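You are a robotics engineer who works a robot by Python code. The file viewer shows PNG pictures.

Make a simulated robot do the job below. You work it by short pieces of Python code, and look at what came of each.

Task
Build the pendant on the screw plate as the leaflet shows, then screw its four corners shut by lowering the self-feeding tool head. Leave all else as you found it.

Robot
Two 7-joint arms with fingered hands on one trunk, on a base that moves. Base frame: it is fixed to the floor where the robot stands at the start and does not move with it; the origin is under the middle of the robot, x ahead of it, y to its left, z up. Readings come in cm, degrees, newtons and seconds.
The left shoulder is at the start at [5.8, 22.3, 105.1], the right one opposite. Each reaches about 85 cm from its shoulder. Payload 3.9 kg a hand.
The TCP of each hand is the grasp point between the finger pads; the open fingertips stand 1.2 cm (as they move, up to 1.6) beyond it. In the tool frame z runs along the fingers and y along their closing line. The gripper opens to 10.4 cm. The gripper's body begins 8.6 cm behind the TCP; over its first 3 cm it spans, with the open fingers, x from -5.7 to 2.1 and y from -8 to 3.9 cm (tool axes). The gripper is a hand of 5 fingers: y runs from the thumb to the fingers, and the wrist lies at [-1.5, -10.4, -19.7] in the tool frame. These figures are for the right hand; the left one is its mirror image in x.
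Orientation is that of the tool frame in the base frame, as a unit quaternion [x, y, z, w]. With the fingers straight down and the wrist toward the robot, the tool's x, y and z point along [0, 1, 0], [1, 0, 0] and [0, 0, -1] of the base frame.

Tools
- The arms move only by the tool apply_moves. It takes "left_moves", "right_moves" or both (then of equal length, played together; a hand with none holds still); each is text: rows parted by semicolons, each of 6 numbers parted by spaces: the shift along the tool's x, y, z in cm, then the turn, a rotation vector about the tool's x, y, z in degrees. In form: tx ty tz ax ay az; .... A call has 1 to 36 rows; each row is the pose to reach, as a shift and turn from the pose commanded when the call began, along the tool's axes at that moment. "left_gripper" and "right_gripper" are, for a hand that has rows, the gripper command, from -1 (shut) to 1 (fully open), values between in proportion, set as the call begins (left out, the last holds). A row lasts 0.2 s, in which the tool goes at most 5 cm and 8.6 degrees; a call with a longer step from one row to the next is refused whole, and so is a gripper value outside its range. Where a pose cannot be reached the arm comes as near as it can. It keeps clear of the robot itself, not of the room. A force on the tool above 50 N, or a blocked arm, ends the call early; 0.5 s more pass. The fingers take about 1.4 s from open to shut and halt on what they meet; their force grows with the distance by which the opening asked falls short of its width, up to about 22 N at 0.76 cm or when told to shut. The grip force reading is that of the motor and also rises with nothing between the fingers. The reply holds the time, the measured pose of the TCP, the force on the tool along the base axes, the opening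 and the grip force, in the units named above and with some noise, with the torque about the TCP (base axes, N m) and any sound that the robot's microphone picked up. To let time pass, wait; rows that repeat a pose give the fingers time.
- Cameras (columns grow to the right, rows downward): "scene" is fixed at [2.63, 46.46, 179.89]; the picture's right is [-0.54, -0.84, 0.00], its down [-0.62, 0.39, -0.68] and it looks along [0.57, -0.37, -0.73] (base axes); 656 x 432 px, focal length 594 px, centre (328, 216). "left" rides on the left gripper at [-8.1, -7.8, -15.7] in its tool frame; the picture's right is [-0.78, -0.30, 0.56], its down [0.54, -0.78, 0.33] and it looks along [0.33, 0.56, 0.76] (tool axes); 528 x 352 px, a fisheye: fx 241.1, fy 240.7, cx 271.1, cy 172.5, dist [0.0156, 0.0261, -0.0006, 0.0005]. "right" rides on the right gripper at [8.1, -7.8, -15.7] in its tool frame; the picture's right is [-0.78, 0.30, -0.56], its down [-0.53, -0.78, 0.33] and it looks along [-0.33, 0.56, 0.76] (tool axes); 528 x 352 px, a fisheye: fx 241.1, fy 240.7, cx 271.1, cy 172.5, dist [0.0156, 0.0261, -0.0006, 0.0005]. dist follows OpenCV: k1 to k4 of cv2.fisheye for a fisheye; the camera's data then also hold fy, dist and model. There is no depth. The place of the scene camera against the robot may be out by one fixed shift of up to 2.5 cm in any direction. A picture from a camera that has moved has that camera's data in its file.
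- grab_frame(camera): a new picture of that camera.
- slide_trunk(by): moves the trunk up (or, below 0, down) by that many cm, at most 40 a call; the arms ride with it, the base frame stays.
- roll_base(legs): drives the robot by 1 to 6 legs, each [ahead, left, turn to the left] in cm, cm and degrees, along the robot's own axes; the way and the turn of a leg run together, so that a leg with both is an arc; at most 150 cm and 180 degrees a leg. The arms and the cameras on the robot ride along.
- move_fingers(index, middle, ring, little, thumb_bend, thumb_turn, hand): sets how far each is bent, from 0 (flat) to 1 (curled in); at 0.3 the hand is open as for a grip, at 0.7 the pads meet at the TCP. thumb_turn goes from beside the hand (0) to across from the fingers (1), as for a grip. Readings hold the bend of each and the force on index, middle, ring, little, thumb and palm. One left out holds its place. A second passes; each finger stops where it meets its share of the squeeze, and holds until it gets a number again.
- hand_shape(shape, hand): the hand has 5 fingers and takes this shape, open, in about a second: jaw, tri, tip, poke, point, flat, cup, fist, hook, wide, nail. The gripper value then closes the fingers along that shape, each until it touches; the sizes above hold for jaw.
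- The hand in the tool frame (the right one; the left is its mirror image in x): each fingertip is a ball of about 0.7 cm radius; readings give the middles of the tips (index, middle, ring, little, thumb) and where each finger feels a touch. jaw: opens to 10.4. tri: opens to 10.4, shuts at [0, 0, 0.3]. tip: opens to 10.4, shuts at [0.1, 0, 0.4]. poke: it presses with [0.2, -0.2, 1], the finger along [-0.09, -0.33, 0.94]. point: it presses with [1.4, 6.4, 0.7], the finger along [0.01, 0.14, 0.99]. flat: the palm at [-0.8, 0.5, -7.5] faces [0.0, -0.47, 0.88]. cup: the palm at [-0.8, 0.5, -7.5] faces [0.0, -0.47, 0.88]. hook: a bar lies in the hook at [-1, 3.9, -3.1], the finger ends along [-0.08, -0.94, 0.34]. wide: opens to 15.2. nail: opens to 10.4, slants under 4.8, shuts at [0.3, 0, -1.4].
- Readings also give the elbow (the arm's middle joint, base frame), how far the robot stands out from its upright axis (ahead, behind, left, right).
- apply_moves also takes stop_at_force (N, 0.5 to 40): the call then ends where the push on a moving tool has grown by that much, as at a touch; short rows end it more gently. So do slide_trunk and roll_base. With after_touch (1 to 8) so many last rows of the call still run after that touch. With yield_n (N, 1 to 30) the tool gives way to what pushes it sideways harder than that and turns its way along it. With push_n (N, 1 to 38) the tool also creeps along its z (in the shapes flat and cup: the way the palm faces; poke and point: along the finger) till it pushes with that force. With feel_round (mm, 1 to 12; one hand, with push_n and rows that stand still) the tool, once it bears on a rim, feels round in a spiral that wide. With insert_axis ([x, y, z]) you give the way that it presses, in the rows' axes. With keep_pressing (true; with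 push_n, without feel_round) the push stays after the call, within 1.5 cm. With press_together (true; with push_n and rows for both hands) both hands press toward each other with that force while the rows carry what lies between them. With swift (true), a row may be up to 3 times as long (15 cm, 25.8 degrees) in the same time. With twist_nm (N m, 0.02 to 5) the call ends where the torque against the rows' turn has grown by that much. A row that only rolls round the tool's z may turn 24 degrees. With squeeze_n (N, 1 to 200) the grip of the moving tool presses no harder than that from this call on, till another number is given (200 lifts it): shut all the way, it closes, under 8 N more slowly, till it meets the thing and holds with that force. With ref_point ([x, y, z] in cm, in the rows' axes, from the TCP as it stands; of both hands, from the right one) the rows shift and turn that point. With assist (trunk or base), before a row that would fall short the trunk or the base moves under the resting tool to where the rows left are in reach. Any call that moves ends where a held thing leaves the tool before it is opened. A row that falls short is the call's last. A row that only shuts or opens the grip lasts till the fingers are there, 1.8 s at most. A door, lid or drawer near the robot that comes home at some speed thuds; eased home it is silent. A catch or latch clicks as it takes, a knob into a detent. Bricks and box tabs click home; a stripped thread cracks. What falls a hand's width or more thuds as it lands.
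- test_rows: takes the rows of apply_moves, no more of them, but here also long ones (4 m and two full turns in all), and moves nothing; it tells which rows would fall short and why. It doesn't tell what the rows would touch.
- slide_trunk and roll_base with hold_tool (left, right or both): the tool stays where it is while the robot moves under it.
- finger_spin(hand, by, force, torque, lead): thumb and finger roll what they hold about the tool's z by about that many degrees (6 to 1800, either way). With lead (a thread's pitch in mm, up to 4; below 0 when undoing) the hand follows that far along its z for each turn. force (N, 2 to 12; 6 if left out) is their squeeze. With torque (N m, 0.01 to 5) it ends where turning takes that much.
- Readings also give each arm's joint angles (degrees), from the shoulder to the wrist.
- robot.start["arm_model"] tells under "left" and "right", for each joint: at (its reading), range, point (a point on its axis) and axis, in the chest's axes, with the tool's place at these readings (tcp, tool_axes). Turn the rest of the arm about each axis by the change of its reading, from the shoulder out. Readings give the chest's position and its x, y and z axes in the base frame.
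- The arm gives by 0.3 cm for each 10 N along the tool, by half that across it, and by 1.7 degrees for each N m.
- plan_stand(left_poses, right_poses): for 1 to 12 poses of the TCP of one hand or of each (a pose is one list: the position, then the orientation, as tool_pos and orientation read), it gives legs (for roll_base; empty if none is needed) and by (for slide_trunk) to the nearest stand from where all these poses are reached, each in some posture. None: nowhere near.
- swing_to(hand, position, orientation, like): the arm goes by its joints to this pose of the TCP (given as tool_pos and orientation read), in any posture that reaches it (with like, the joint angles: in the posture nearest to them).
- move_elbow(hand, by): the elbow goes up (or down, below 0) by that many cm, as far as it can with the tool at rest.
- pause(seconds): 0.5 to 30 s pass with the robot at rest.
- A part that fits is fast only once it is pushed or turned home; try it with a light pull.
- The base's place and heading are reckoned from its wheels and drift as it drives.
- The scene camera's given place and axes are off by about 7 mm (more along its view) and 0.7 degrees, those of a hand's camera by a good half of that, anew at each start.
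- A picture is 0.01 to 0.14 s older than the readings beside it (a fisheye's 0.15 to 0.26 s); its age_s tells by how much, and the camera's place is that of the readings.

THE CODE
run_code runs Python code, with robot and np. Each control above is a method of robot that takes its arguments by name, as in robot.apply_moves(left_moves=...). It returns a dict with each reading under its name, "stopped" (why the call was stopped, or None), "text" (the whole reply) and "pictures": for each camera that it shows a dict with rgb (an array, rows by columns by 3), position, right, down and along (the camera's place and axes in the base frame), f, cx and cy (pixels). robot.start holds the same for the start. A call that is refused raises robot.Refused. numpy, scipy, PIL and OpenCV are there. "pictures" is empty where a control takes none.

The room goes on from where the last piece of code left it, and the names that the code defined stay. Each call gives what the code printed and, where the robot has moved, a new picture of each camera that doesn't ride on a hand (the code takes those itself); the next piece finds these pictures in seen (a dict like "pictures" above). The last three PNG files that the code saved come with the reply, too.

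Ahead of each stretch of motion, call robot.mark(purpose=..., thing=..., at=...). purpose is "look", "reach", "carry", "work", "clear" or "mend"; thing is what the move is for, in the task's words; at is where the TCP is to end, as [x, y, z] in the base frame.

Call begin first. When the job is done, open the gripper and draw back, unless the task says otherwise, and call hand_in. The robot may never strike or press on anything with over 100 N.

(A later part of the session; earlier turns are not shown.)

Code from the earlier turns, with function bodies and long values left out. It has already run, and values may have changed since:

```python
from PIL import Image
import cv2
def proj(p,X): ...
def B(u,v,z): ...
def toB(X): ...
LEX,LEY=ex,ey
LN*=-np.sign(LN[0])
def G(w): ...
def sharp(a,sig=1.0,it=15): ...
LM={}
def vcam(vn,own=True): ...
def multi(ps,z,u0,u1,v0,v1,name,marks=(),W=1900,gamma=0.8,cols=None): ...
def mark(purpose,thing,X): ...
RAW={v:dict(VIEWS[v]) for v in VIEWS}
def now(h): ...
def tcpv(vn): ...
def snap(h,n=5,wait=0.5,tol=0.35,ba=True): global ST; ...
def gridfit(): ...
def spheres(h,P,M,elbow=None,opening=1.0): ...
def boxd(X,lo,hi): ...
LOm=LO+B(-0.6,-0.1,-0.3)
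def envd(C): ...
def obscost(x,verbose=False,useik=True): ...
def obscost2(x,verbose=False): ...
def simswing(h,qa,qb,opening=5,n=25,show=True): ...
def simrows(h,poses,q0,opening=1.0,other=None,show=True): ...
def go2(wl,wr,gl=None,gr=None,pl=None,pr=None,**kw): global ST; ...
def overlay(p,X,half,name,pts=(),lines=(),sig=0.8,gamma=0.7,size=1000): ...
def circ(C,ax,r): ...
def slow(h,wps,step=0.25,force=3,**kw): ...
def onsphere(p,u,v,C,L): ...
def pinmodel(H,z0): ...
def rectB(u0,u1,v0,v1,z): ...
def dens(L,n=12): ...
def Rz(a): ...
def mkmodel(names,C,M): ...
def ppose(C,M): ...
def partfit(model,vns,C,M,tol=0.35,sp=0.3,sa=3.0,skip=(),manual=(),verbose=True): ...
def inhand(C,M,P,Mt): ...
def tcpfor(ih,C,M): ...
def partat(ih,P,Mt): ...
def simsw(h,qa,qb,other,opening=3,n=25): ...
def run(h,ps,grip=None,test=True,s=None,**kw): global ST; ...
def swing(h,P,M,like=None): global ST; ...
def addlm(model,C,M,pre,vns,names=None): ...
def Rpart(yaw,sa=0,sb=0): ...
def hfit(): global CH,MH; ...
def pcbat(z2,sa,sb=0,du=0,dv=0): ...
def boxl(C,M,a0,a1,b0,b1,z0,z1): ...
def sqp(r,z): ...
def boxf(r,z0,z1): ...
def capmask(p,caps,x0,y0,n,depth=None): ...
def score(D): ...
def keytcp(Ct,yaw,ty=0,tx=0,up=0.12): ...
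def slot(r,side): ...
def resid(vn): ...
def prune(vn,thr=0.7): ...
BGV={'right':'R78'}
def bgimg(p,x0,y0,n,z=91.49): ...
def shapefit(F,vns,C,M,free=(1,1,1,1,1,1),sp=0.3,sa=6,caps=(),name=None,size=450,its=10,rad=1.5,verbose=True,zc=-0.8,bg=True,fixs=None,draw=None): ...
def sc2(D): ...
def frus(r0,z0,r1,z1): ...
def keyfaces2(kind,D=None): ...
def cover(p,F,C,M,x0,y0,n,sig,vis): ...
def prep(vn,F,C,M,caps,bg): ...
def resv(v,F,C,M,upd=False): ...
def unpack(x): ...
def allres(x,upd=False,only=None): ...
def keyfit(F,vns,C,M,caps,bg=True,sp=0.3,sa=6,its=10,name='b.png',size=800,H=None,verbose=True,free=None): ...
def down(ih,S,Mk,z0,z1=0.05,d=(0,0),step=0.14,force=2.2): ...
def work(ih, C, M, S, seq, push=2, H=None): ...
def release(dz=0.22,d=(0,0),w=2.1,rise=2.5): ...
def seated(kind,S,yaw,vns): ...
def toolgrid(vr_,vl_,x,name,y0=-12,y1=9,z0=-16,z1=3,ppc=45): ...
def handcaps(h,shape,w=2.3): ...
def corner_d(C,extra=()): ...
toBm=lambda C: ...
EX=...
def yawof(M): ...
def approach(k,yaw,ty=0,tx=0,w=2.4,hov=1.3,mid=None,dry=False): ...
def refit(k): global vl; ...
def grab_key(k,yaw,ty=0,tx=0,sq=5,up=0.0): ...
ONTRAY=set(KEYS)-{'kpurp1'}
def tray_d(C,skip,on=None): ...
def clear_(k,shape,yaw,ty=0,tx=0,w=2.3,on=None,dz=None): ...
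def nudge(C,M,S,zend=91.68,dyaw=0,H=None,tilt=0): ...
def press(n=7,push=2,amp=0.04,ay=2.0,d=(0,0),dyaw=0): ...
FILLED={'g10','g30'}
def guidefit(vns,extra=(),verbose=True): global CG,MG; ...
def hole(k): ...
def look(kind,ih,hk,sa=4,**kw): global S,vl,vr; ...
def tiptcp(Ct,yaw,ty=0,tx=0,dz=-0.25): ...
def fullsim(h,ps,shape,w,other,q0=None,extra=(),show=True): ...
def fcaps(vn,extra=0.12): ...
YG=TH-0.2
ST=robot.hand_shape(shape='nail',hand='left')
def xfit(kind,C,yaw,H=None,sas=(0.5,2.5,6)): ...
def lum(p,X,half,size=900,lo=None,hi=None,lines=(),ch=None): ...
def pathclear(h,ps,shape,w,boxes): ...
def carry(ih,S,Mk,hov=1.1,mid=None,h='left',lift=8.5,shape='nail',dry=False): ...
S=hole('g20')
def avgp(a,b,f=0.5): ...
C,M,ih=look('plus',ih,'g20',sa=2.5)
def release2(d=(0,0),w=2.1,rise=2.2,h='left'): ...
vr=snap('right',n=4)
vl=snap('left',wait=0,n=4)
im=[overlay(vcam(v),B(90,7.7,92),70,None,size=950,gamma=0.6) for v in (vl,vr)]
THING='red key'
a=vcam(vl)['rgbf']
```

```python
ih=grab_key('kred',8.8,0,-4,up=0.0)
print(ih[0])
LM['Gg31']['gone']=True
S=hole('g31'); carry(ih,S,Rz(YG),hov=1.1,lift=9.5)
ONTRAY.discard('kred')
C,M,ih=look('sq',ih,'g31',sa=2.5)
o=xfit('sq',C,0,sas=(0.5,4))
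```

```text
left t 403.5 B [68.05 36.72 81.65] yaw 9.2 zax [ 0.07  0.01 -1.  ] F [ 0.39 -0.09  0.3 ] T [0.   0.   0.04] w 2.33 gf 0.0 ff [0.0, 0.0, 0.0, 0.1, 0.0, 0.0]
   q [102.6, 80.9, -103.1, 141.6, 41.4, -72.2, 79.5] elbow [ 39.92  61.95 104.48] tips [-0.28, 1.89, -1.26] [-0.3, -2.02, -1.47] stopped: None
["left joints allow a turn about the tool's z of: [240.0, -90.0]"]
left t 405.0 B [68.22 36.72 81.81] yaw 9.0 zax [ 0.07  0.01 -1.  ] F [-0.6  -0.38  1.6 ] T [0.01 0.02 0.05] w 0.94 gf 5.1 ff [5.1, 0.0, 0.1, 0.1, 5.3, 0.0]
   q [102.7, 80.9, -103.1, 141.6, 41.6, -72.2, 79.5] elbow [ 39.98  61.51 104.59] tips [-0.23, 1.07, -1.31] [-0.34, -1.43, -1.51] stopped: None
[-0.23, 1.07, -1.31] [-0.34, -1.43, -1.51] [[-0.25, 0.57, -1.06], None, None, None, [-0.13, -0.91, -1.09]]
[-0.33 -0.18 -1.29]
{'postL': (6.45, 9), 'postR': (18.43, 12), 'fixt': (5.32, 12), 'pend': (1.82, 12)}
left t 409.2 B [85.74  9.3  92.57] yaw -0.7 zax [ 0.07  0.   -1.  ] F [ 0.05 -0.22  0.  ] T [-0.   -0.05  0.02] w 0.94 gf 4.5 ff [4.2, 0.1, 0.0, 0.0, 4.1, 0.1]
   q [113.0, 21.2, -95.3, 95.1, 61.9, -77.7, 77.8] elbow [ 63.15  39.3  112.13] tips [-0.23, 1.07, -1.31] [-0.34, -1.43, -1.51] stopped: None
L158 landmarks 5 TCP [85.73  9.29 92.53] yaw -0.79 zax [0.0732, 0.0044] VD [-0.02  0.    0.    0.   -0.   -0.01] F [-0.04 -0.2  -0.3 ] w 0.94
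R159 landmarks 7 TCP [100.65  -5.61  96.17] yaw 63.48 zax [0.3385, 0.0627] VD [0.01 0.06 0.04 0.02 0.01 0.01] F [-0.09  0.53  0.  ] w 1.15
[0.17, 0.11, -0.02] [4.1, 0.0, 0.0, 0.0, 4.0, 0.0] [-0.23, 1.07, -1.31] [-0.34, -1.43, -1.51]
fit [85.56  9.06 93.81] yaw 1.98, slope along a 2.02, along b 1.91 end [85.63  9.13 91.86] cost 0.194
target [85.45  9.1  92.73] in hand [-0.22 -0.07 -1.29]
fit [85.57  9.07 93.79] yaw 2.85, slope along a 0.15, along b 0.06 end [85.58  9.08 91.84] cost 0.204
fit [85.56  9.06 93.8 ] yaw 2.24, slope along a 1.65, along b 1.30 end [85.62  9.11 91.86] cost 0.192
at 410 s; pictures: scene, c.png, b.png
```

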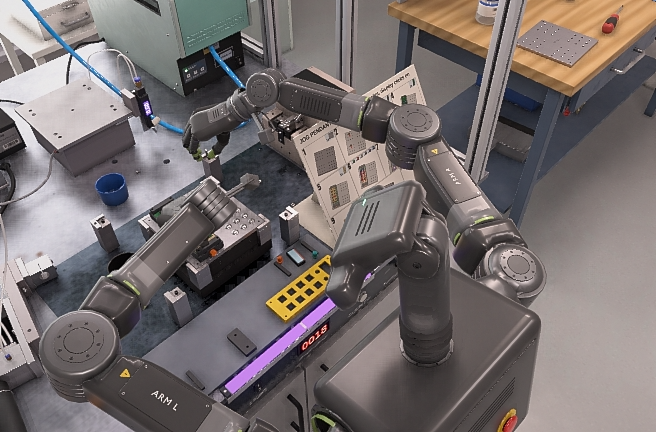

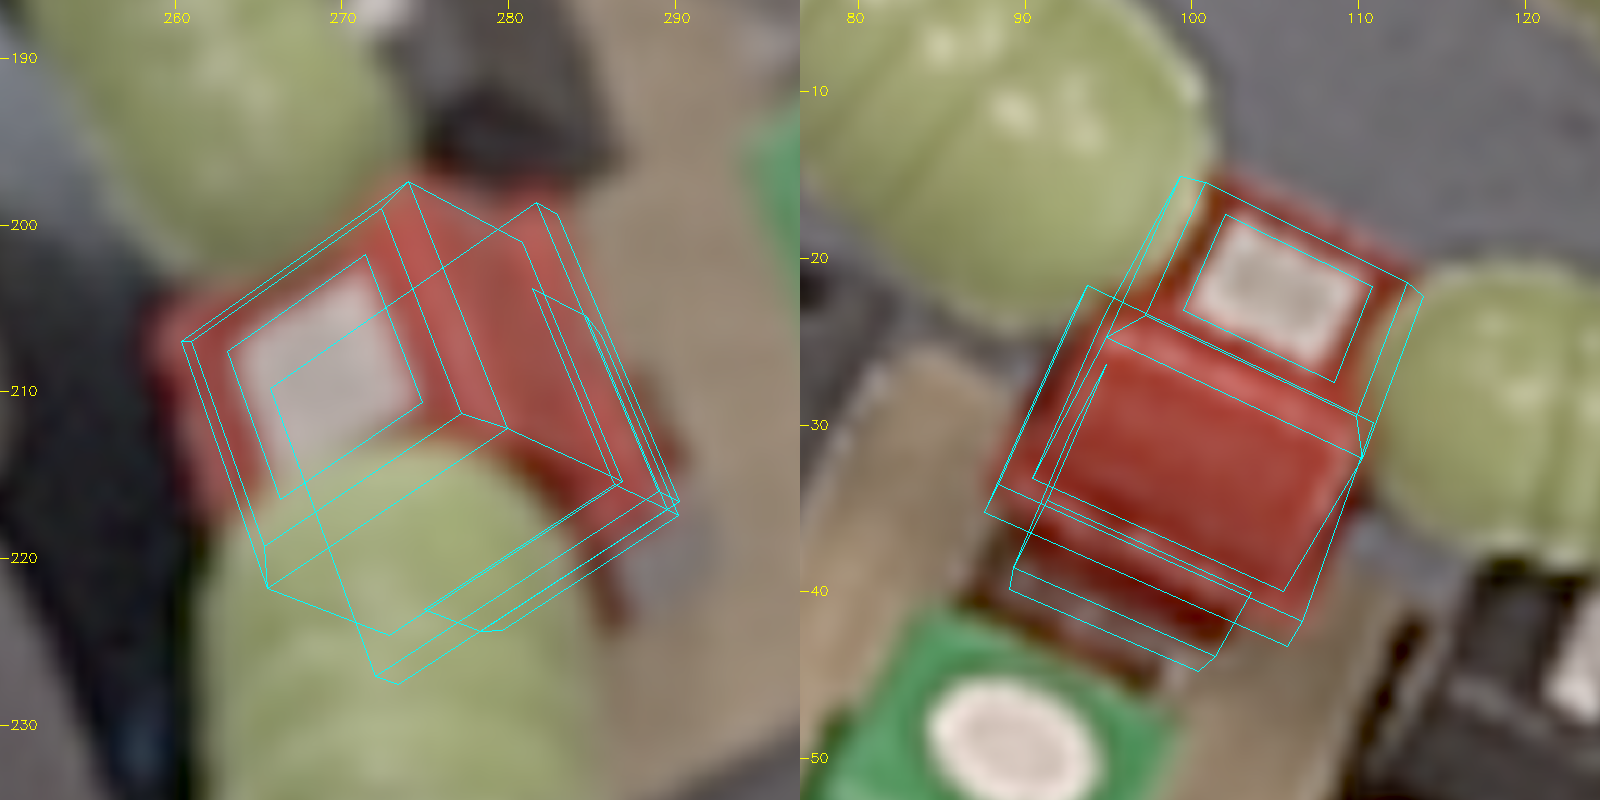

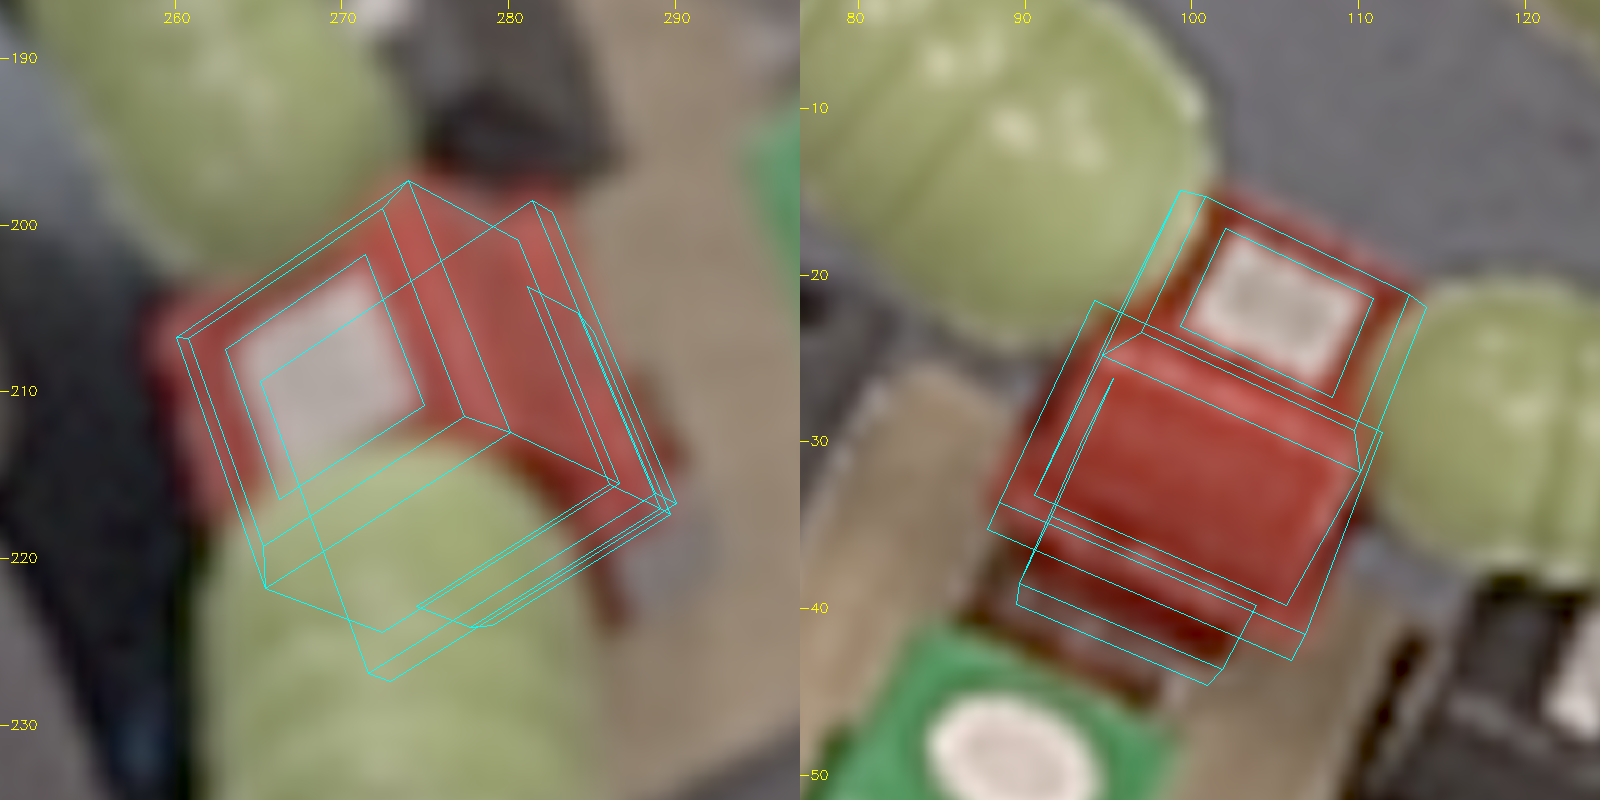

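```python
C,M=o[1]; S0=B(85.49,9.09,92.73)
mark('work',THING,tcpv(vl)[0]+B(-0.13,0,-0.8))
nudge(C,M,S0,zend=91.64,dyaw=-2.0,tilt=0.3)
C,M,ih=look('sq',ih,'g31',sa=2.5)
o=xfit('sq',C,0,sas=(0.5,4))
```

```text
nudge [-0.13 -0.02 -0.22]
left t 410.8 B [85.64  9.25 92.32] yaw -2.5 zax [ 0.07 -0.01 -1.  ] F [-1.04  0.85  0.7 ] T [ 0.01 -0.    0.03] w 0.94 gf 5.0 ff [4.0, 0.0, 0.1, 0.0, 3.9, 0.1]
   q [112.6, 22.0, -94.9, 95.4, 62.5, -76.4, 76.0] elbow [ 62.98  40.14 111.7 ] tips [-0.23, 1.07, -1.31] [-0.34, -1.43, -1.51] stopped: None
L160 landmarks 5 TCP [85.58  9.29 92.39] yaw -2.63 zax [0.0642, -0.0063] VD [-0.04  0.04 -0.02 -0.01  0.   -0.05] F [ 0.84 -0.81 -0.1 ] w 0.95
R161 landmarks 7 TCP [100.64  -5.62  96.19] yaw 63.46 zax [0.3388, 0.0619] VD [ 0.02  0.06  0.03  0.02  0.   -0.  ] F [ 0.47 -0.21  0.5 ] w 1.15
[0.17, 0.35, 0.05] [4.9, 0.0, 0.0, 0.0, 4.8, 0.0] [-0.3, 1.19, -1.32] [-0.2, -1.42, -1.4]
fit [85.39  9.08 93.69] yaw -1.58, slope along a 1.62, along b 2.17 end [85.45  9.15 91.75] cost 0.201
target [85.46  9.11 92.73] in hand [-0.22 -0.1  -1.31]
fit [85.4   9.08 93.69] yaw 0.08, slope along a 0.10, along b 0.15 end [85.4   9.09 91.74] cost 0.207
fit [85.4   9.09 93.68] yaw 0.25, slope along a 0.85, along b 1.77 end [85.42  9.15 91.73] cost 0.205
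at 411 s; pictures: scene, c.png, b.png
```

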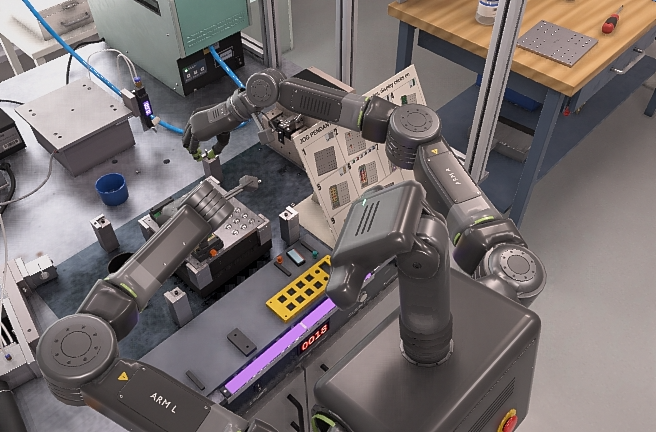

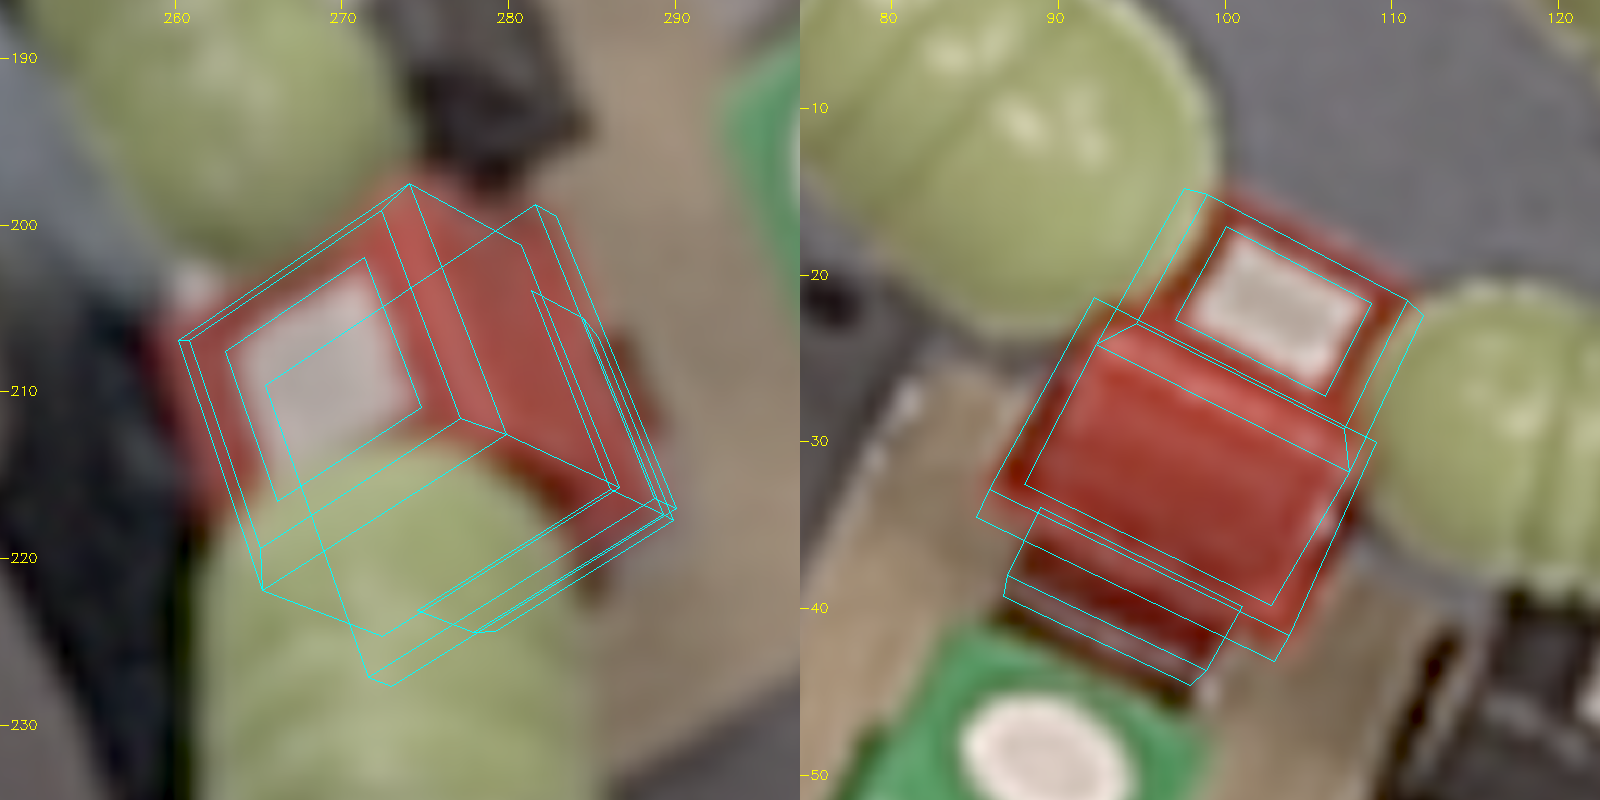

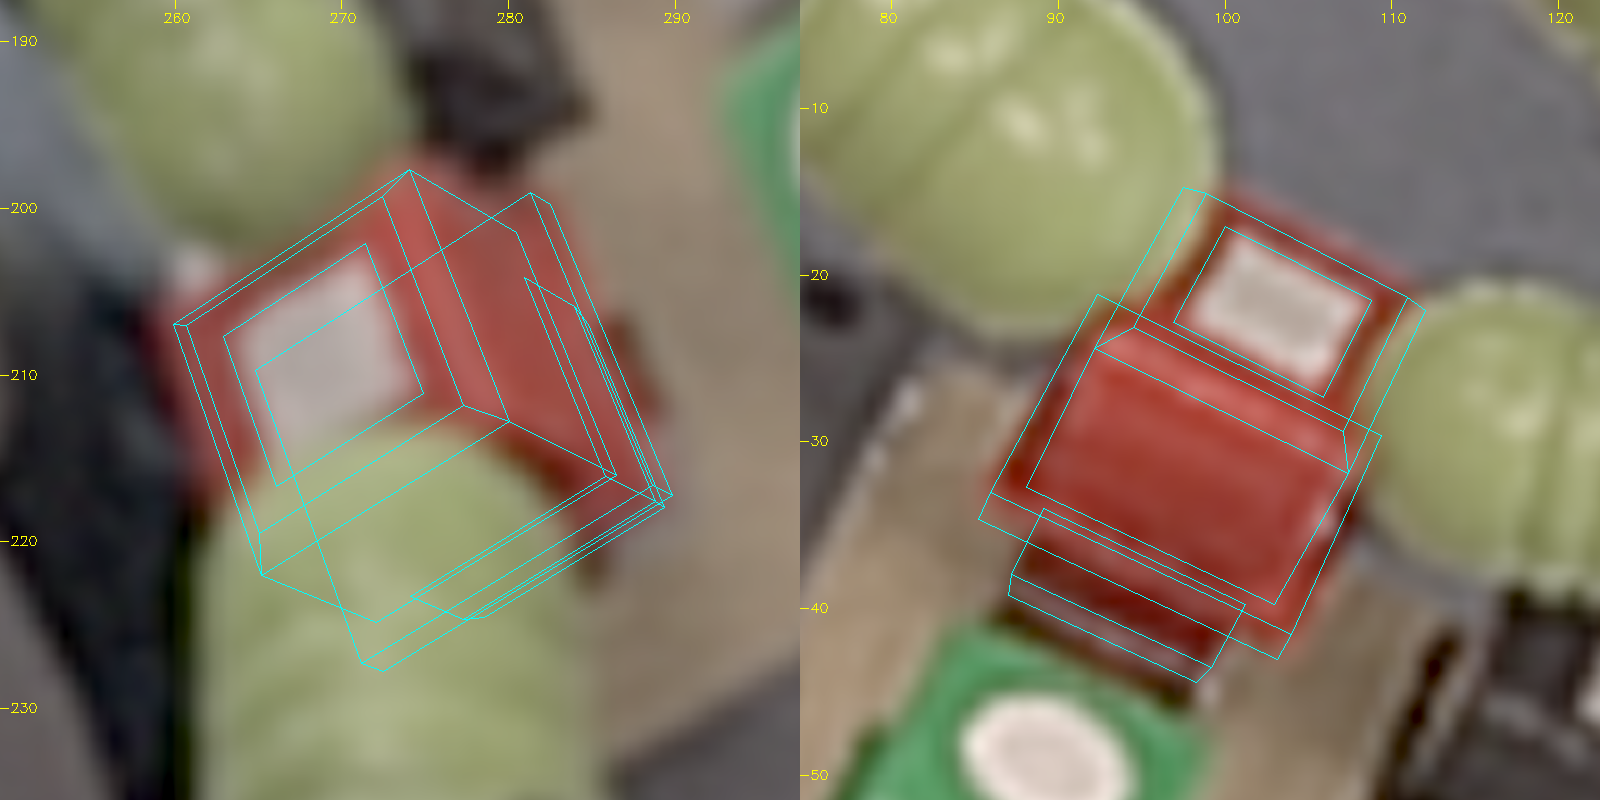

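```python
z=press(n=8,push=2,amp=0.03,ay=1.5,d=(0.04,-0.03))
C,M,ih=look('sq',ih,'g31',sa=2.5)
print(ST['left_touch'])
```

```text
left t 413.3 B [85.62  9.17 91.82] yaw -2.3 zax [ 0.06 -0.01 -1.  ] F [-0.7  -0.36  1.2 ] T [-0.03 -0.03  0.01] w 0.96 gf 5.2 ff [5.8, 0.0, 0.0, 0.0, 5.3, 0.0]
   q [111.9, 21.8, -94.9, 95.2, 62.1, -76.5, 76.0] elbow [ 63.28  39.83 111.45] tips [-0.3, 1.19, -1.32] [-0.2, -1.42, -1.4] stopped: None
sank 0.49
L162 landmarks 5 TCP [85.64  9.3  91.86] yaw -2.44 zax [0.059, -0.0041] VD [-0.04  0.05  0.03  0.03  0.01 -0.01] F [-0.14 -0.17  0.3 ] w 0.96
R163 landmarks 6 TCP [100.63  -5.6   96.19] yaw 63.46 zax [0.3389, 0.0619] VD [ 0.    0.03  0.03  0.02 -0.    0.  ] F [-0.42 -0.52 -0.8 ] w 1.15
[0.03, -0.78, 0.23] [5.7, 0.1, 0.0, 0.0, 5.4, 0.0] [-0.3, 1.19, -1.32] [-0.2, -1.42, -1.4]
fit [85.5   9.1  93.19] yaw -2.48, slope along a -1.22, along b 0.12 end [85.46  9.11 91.24] cost 0.221
target [85.48  9.11 92.73] in hand [-0.2  -0.05 -1.34]
[[-0.14, 0.72, -0.89], None, None, None, [0.0, -0.89, -1.02]]
at 414 s; pictures: scene, b.png
```

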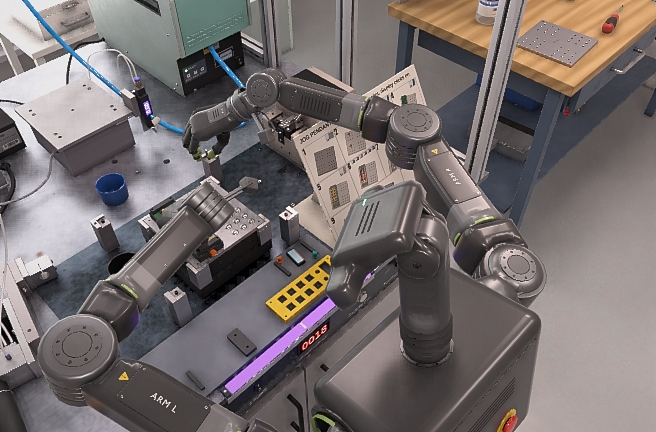

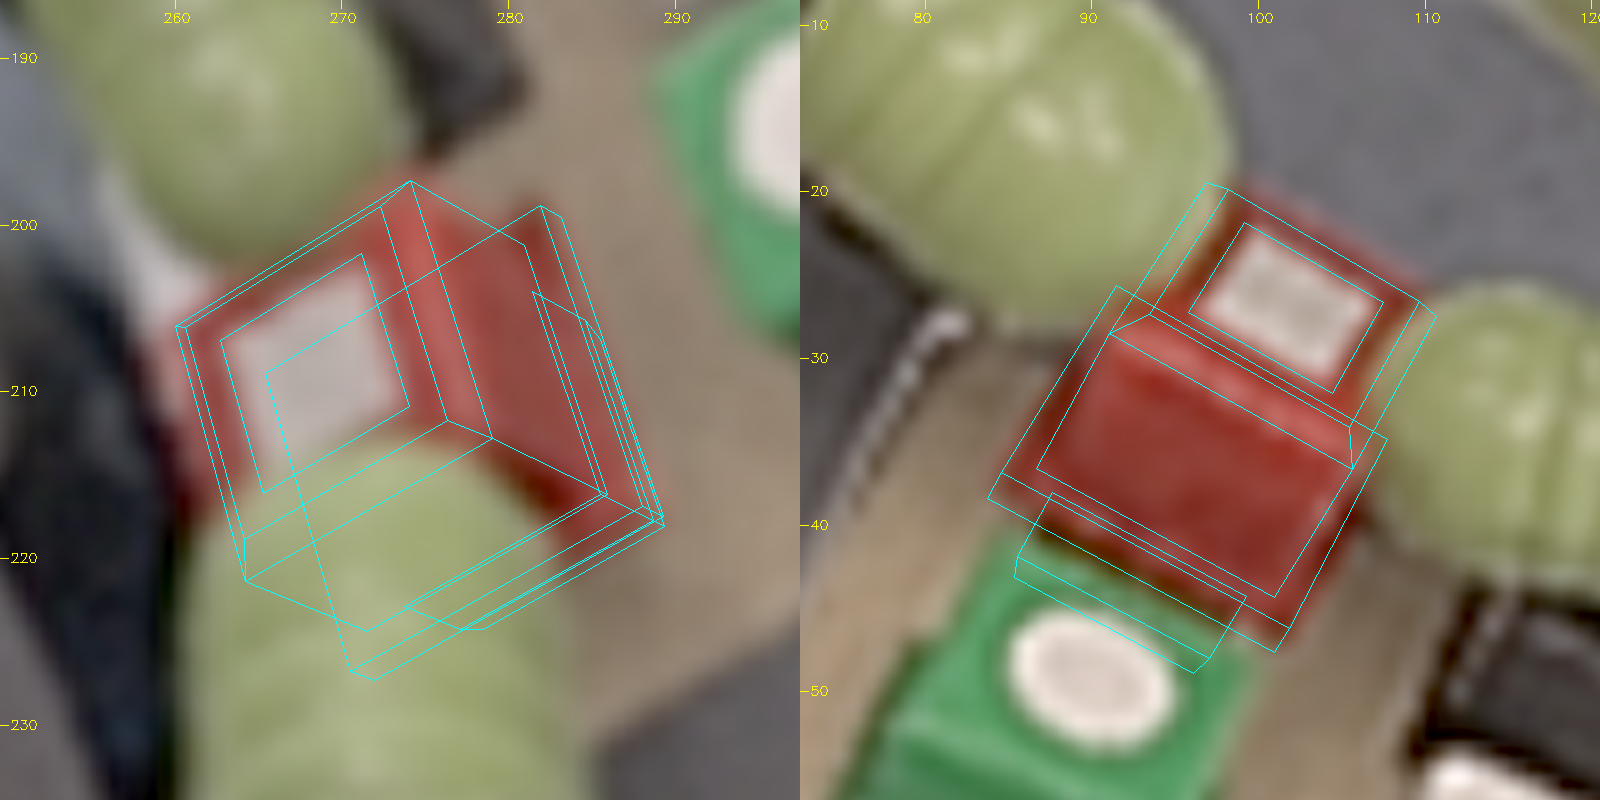

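```python
release2()
FILLED.add('g31')
vr=snap('right',n=6); vl=snap('left',wait=0,n=6)
seated('sq',S,0,[vl,vr]); BGV['right']=vr
multi([vcam(vl),vcam(vr)],92.74,83,99,3,12,'c.png')
ims=[]
for v in (vl,vr):
    a=vcam(v)['rgbf']; ims.append((np.clip(cv2.resize(sharp(a,0.8,10),None,fx=2.4,fy=2.4,interpolation=cv2.INTER_CUBIC)/255,0,1)**0.75*255).astype(np.uint8))
Image.fromarray(np.vstack(ims)).save('d.png')
```

```text
left t 416.6 B [85.54  9.21 94.02] yaw -2.3 zax [ 0.06 -0.01 -1.  ] F [-0.07 -0.29 -0.7 ] T [ 0.01  0.01 -0.03] w 2.15 gf 0.1 ff [0.0, 0.0, 0.0, 0.1, 0.1, 0.0]
   q [113.5, 21.7, -93.2, 94.4, 64.2, -78.0, 74.4] elbow [ 63.1   39.57 112.43] tips [-0.2, 1.82, -1.32] [-0.24, -1.77, -1.57] stopped: None
R164 landmarks 8 TCP [100.64  -5.61  96.17] yaw 63.47 zax [0.3387, 0.0626] VD [-0.01  0.05  0.04  0.02 -0.01  0.02] F [-0.89 -0.31  0.1 ] w 1.15
L165 landmarks 8 TCP [85.55  9.24 94.01] yaw -2.41 zax [0.0592, -0.0039] VD [-0.03 -0.01  0.03 -0.05  0.03 -0.06] F [ 0.17 -0.14 -0.5 ] w 2.14
fit [85.53  9.13 92.75] yaw -2.40, slope along a -1.14, along b 0.88 end [85.49  9.16 90.8 ] cost 0.284
at 417 s; pictures: scene, b.png, c.png, d.png
```

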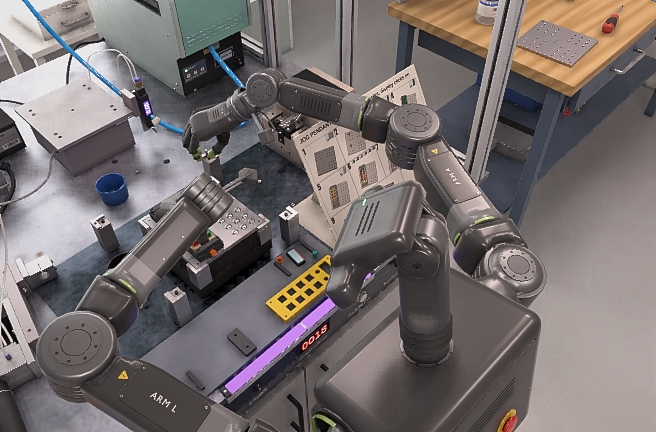

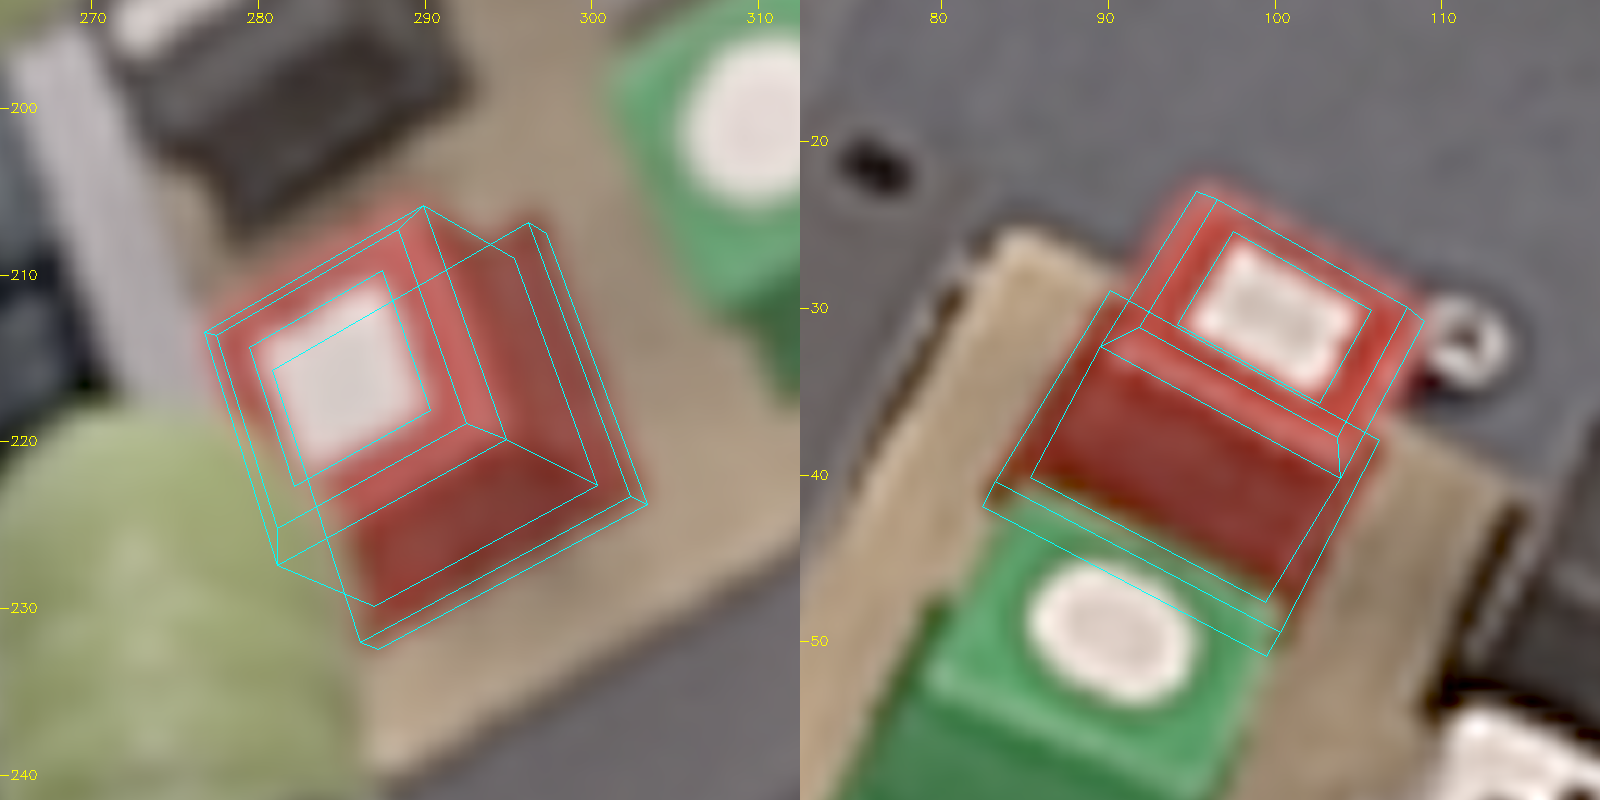

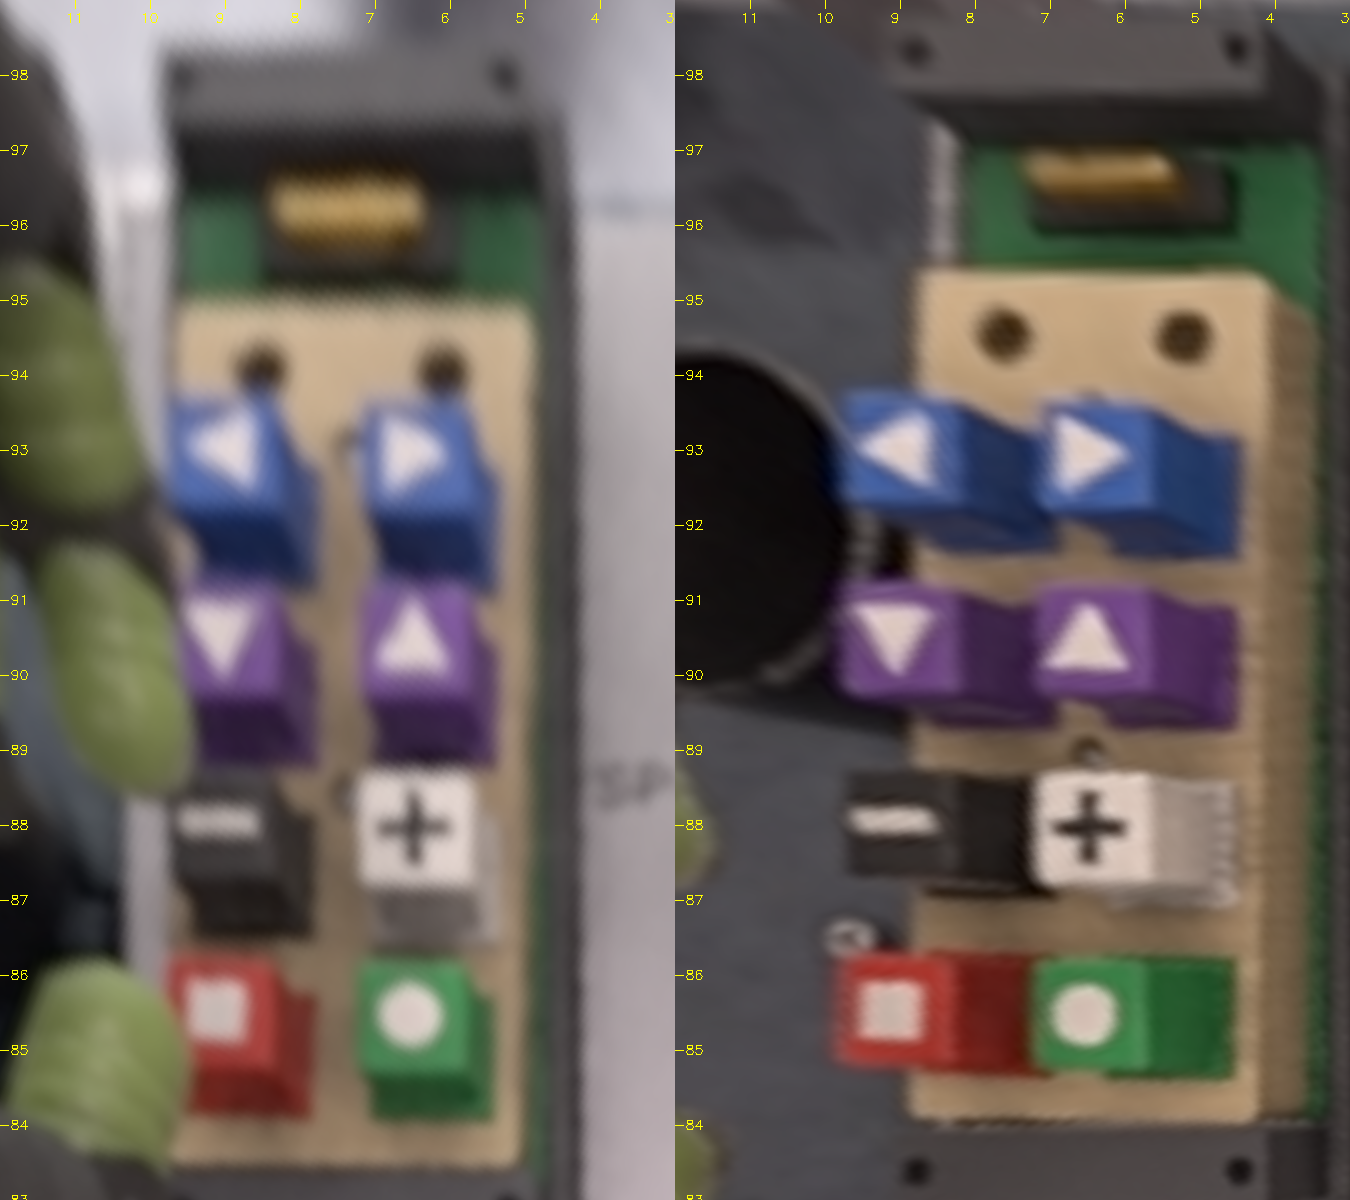

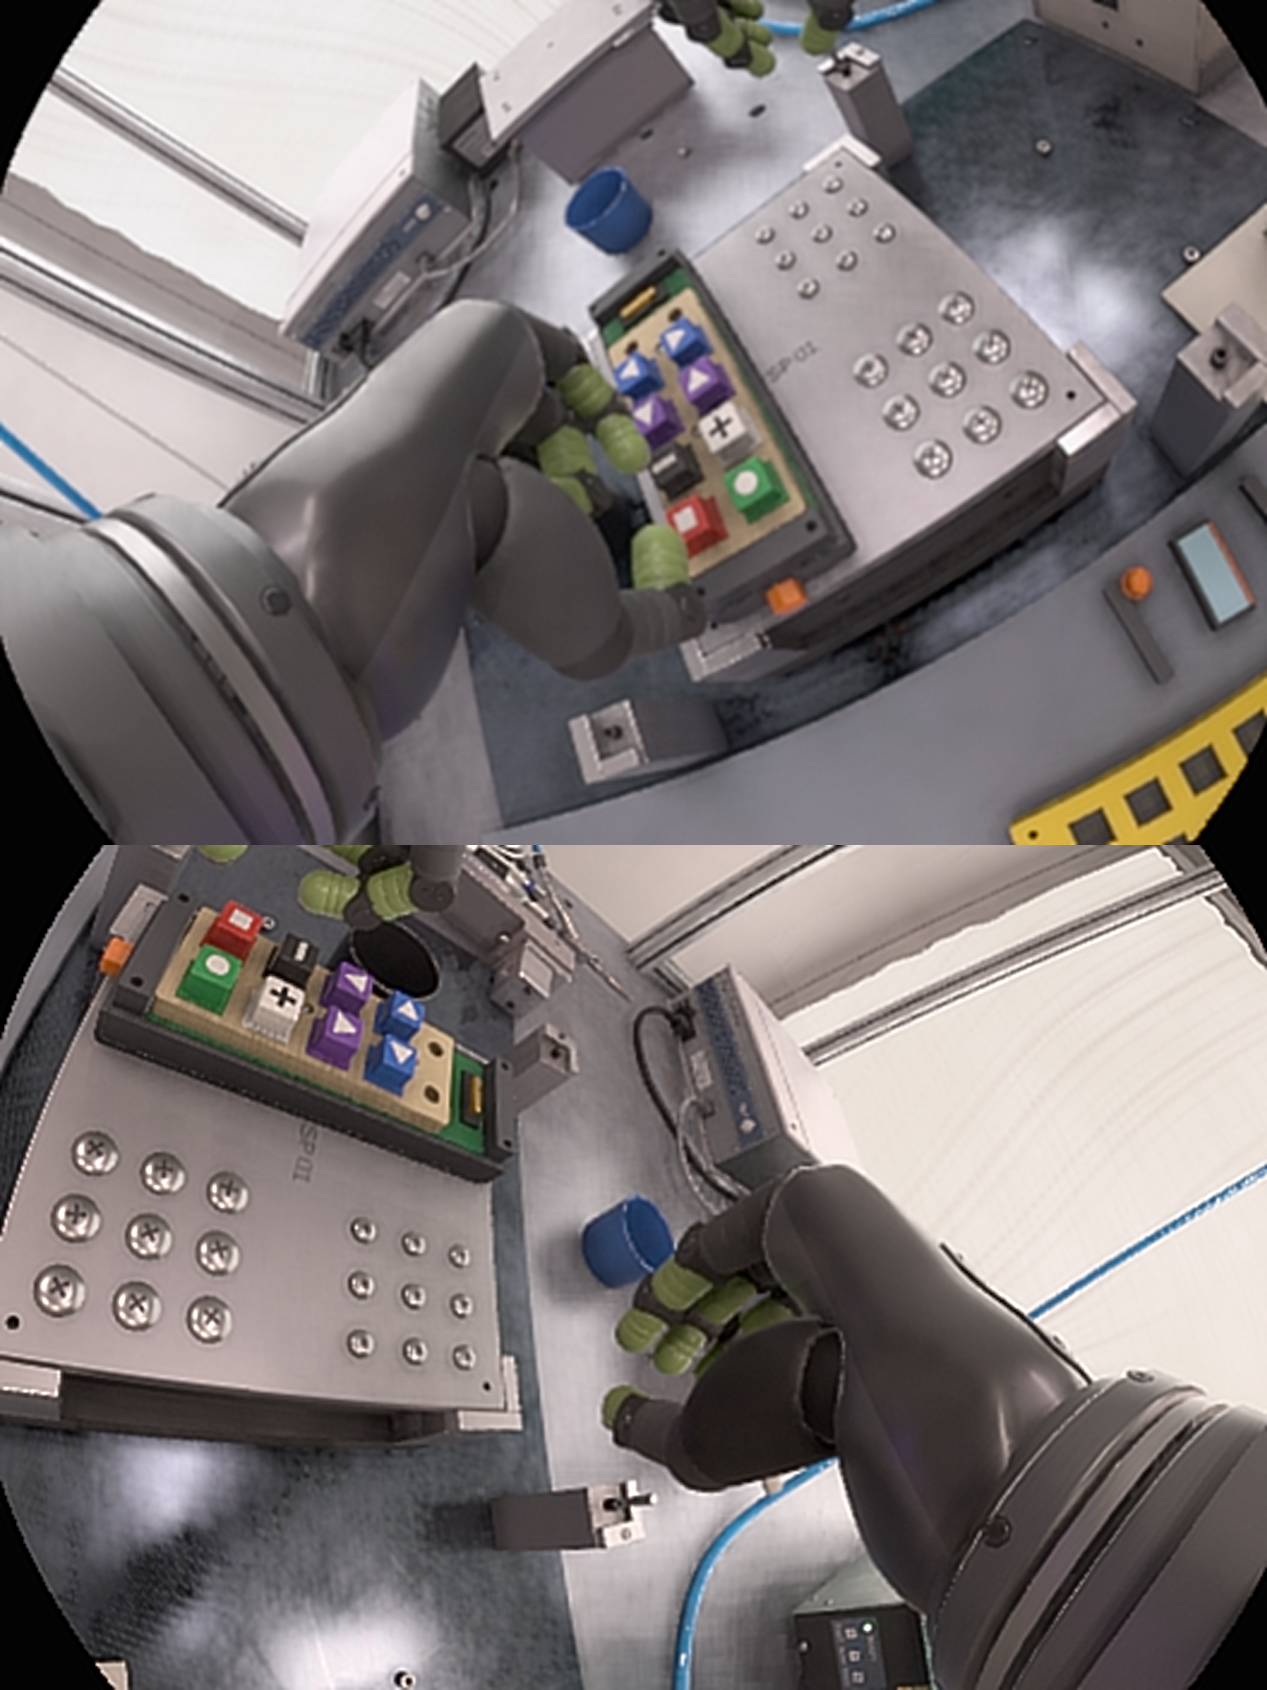

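```python
def bestviews(X,n=12,maxd=45):
    o=[]
    for vn in RAW:
        try: p=vcam(vn)
        except Exception: continue
        uv=proj(p,X); d=X-p['position']
        if d@p['along']<=0: continue
        H,W=p['rgb'].shape[:2]
        if not(8<uv[0]<W-8 and 8<uv[1]<H-8): continue
        if 'dist' in p and np.hypot(uv[0]-p['cx'],uv[1]-p['cy'])>262: continue
        o.append((np.linalg.norm(d),vn,np.round(toB(p['position']),0),np.round(uv)))
    o.sort(key=lambda a:a[0]); return [a for a in o if a[0]<maxd][:n]
for a in bestviews(B(74,-7,82),40): print(a)
print(EX)
```

```text
(np.float64(22.343974693142695), 'L112', array([ 65., -13., 102.]), array([227., 212.]))
(np.float64(22.372146454298438), 'L48', array([ 66.,   0., 102.]), array([439., 132.]))
(np.float64(26.585607221846228), 'L101', array([ 77.,  -1., 108.]), array([489., 255.]))
(np.float64(26.73877966329011), 'L20', array([57.,  5., 99.]), array([452.,  38.]))
(np.float64(26.751825557438483), 'L21', array([57.,  5., 99.]), array([452.,  38.]))
(np.float64(26.768752921586994), 'L153', array([ 80.,  -1., 108.]), array([499., 296.]))
(np.float64(27.00474520730607), 'L162', array([ 76.,   2., 107.]), array([514., 244.]))
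(np.float64(27.11075839461161), 'L151', array([ 80.,  -1., 108.]), array([499., 294.]))
(np.float64(27.11091925213073), 'L99', array([ 77.,  -1., 108.]), array([487., 257.]))
(np.float64(27.218379939932635), 'L149', array([ 79.,  -1., 108.]), array([503., 294.]))
(np.float64(27.302584149375814), 'L97', array([ 78.,  -1., 108.]), array([486., 263.]))
(np.float64(27.349548420790015), 'L158', array([ 77.,   1., 108.]), array([515., 252.]))
(np.float64(27.473143720859944), 'L160', array([ 76.,   2., 108.]), array([512., 244.]))
(np.float64(27.78442916141245), 'L19', array([ 58.,   5., 101.]), array([452.,  50.]))
(np.float64(27.900881879027196), 'L34', array([ 80.,   5., 106.]), array([498., 147.]))
(np.float64(28.417412157313834), 'L32', array([ 80.,   5., 107.]), array([496., 150.]))
(np.float64(28.85017200138909), 'L156', array([ 80.,  -1., 110.]), array([494., 294.]))
(np.float64(29.008618843010087), 'L165', array([ 76.,   2., 110.]), array([506., 246.]))
(np.float64(29.780804389689713), 'L87', array([ 82.,   2., 109.]), array([496., 298.]))
(np.float64(29.836266045321224), 'L91', array([ 83.,   1., 109.]), array([479., 321.]))
(np.float64(30.721829274019854), 'L120', array([54., 10., 98.]), array([264.,  90.]))
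(np.float64(31.878260804520917), 'L6', array([58., 14., 99.]), array([305.,  37.]))
(np.float64(31.95928635980785), 'L94', array([ 84.,   1., 111.]), array([473., 316.]))
(np.float64(32.06429304892567), 'L5', array([57., 14., 99.]), array([306.,  39.]))
(np.float64(32.78905465899615), 'L4', array([ 58.,  14., 101.]), array([311.,  46.]))
(np.float64(32.79153355509762), 'L3', array([ 58.,  14., 101.]), array([311.,  46.]))
(np.float64(32.84297112515684), 'L42', array([ 79.,  13., 108.]), array([433., 260.]))
(np.float64(32.85693308204088), 'L44', array([ 79.,  13., 108.]), array([433., 260.]))
(np.float64(32.91394848559917), 'L96', array([58., 16., 99.]), array([340.,  10.]))
(np.float64(33.560427921141006), 'L40', array([ 79.,  13., 109.]), array([430., 263.]))
(np.float64(33.92717566751594), 'L109', array([ 84.,  15., 106.]), array([396.,  47.]))
(np.float64(34.378701668253456), 'L107', array([ 84.,  15., 107.]), array([398.,  49.]))
(np.float64(34.47768723395977), 'L105', array([ 83.,  15., 107.]), array([402.,  50.]))
(np.float64(34.732801717616994), 'L51', array([ 83.,  16., 107.]), array([376.,  63.]))
(np.float64(34.985686289690804), 'L131', array([64., 22., 99.]), array([168., 182.]))
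(np.float64(35.23971670739576), 'L47', array([ 79.,  13., 111.]), array([420., 266.]))
(np.float64(35.422662545594804), 'L75', array([ 83.,  16., 108.]), array([376.,  71.]))
(np.float64(35.88919501771301), 'L73', array([ 83.,  16., 108.]), array([378.,  78.]))
(np.float64(36.066924490317135), 'L49', array([ 83.,  16., 108.]), array([380.,  71.]))
(np.float64(36.3853139973219), 'L71', array([ 83.,  16., 109.]), array([377.,  76.]))
{'teal': ((71.1, -10.9, 0), (72.2, -9.8, 83.1)), 'disp': ((72.4, -8.3, 0), (76.7, -6.4, 82.4)), 'orange': ((75.6, -4.8, 0), (76.7, -3.7, 83.1))}
at 417 s; pictures: none, as the robot has not moved
```

```python
vs=['L112','L48','L101','L20','L153','L120']
ims=[overlay(vcam(v),B(74,-7,82),55,None,size=640,gamma=0.65) for v in vs]
Image.fromarray(np.vstack([np.hstack(ims[:3]),np.hstack(ims[3:])])).save('b.png')
Xl=LOm+LEX*19+LEY*14
bv=bestviews(Xl,60,70); print([(a[1],round(a[0]),list(a[2]),list(a[3])) for a in bv if a[1][0]!='L'][:25])
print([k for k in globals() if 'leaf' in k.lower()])
print(toB(LOm),toB(LEX),toB(LEY),toB(LN))
```

```text
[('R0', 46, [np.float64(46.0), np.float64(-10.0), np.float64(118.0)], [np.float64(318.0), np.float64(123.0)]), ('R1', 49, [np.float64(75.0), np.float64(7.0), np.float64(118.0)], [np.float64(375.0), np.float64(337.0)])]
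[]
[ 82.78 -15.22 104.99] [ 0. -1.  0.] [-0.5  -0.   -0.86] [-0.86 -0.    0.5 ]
at 417 s; pictures: b.png
```

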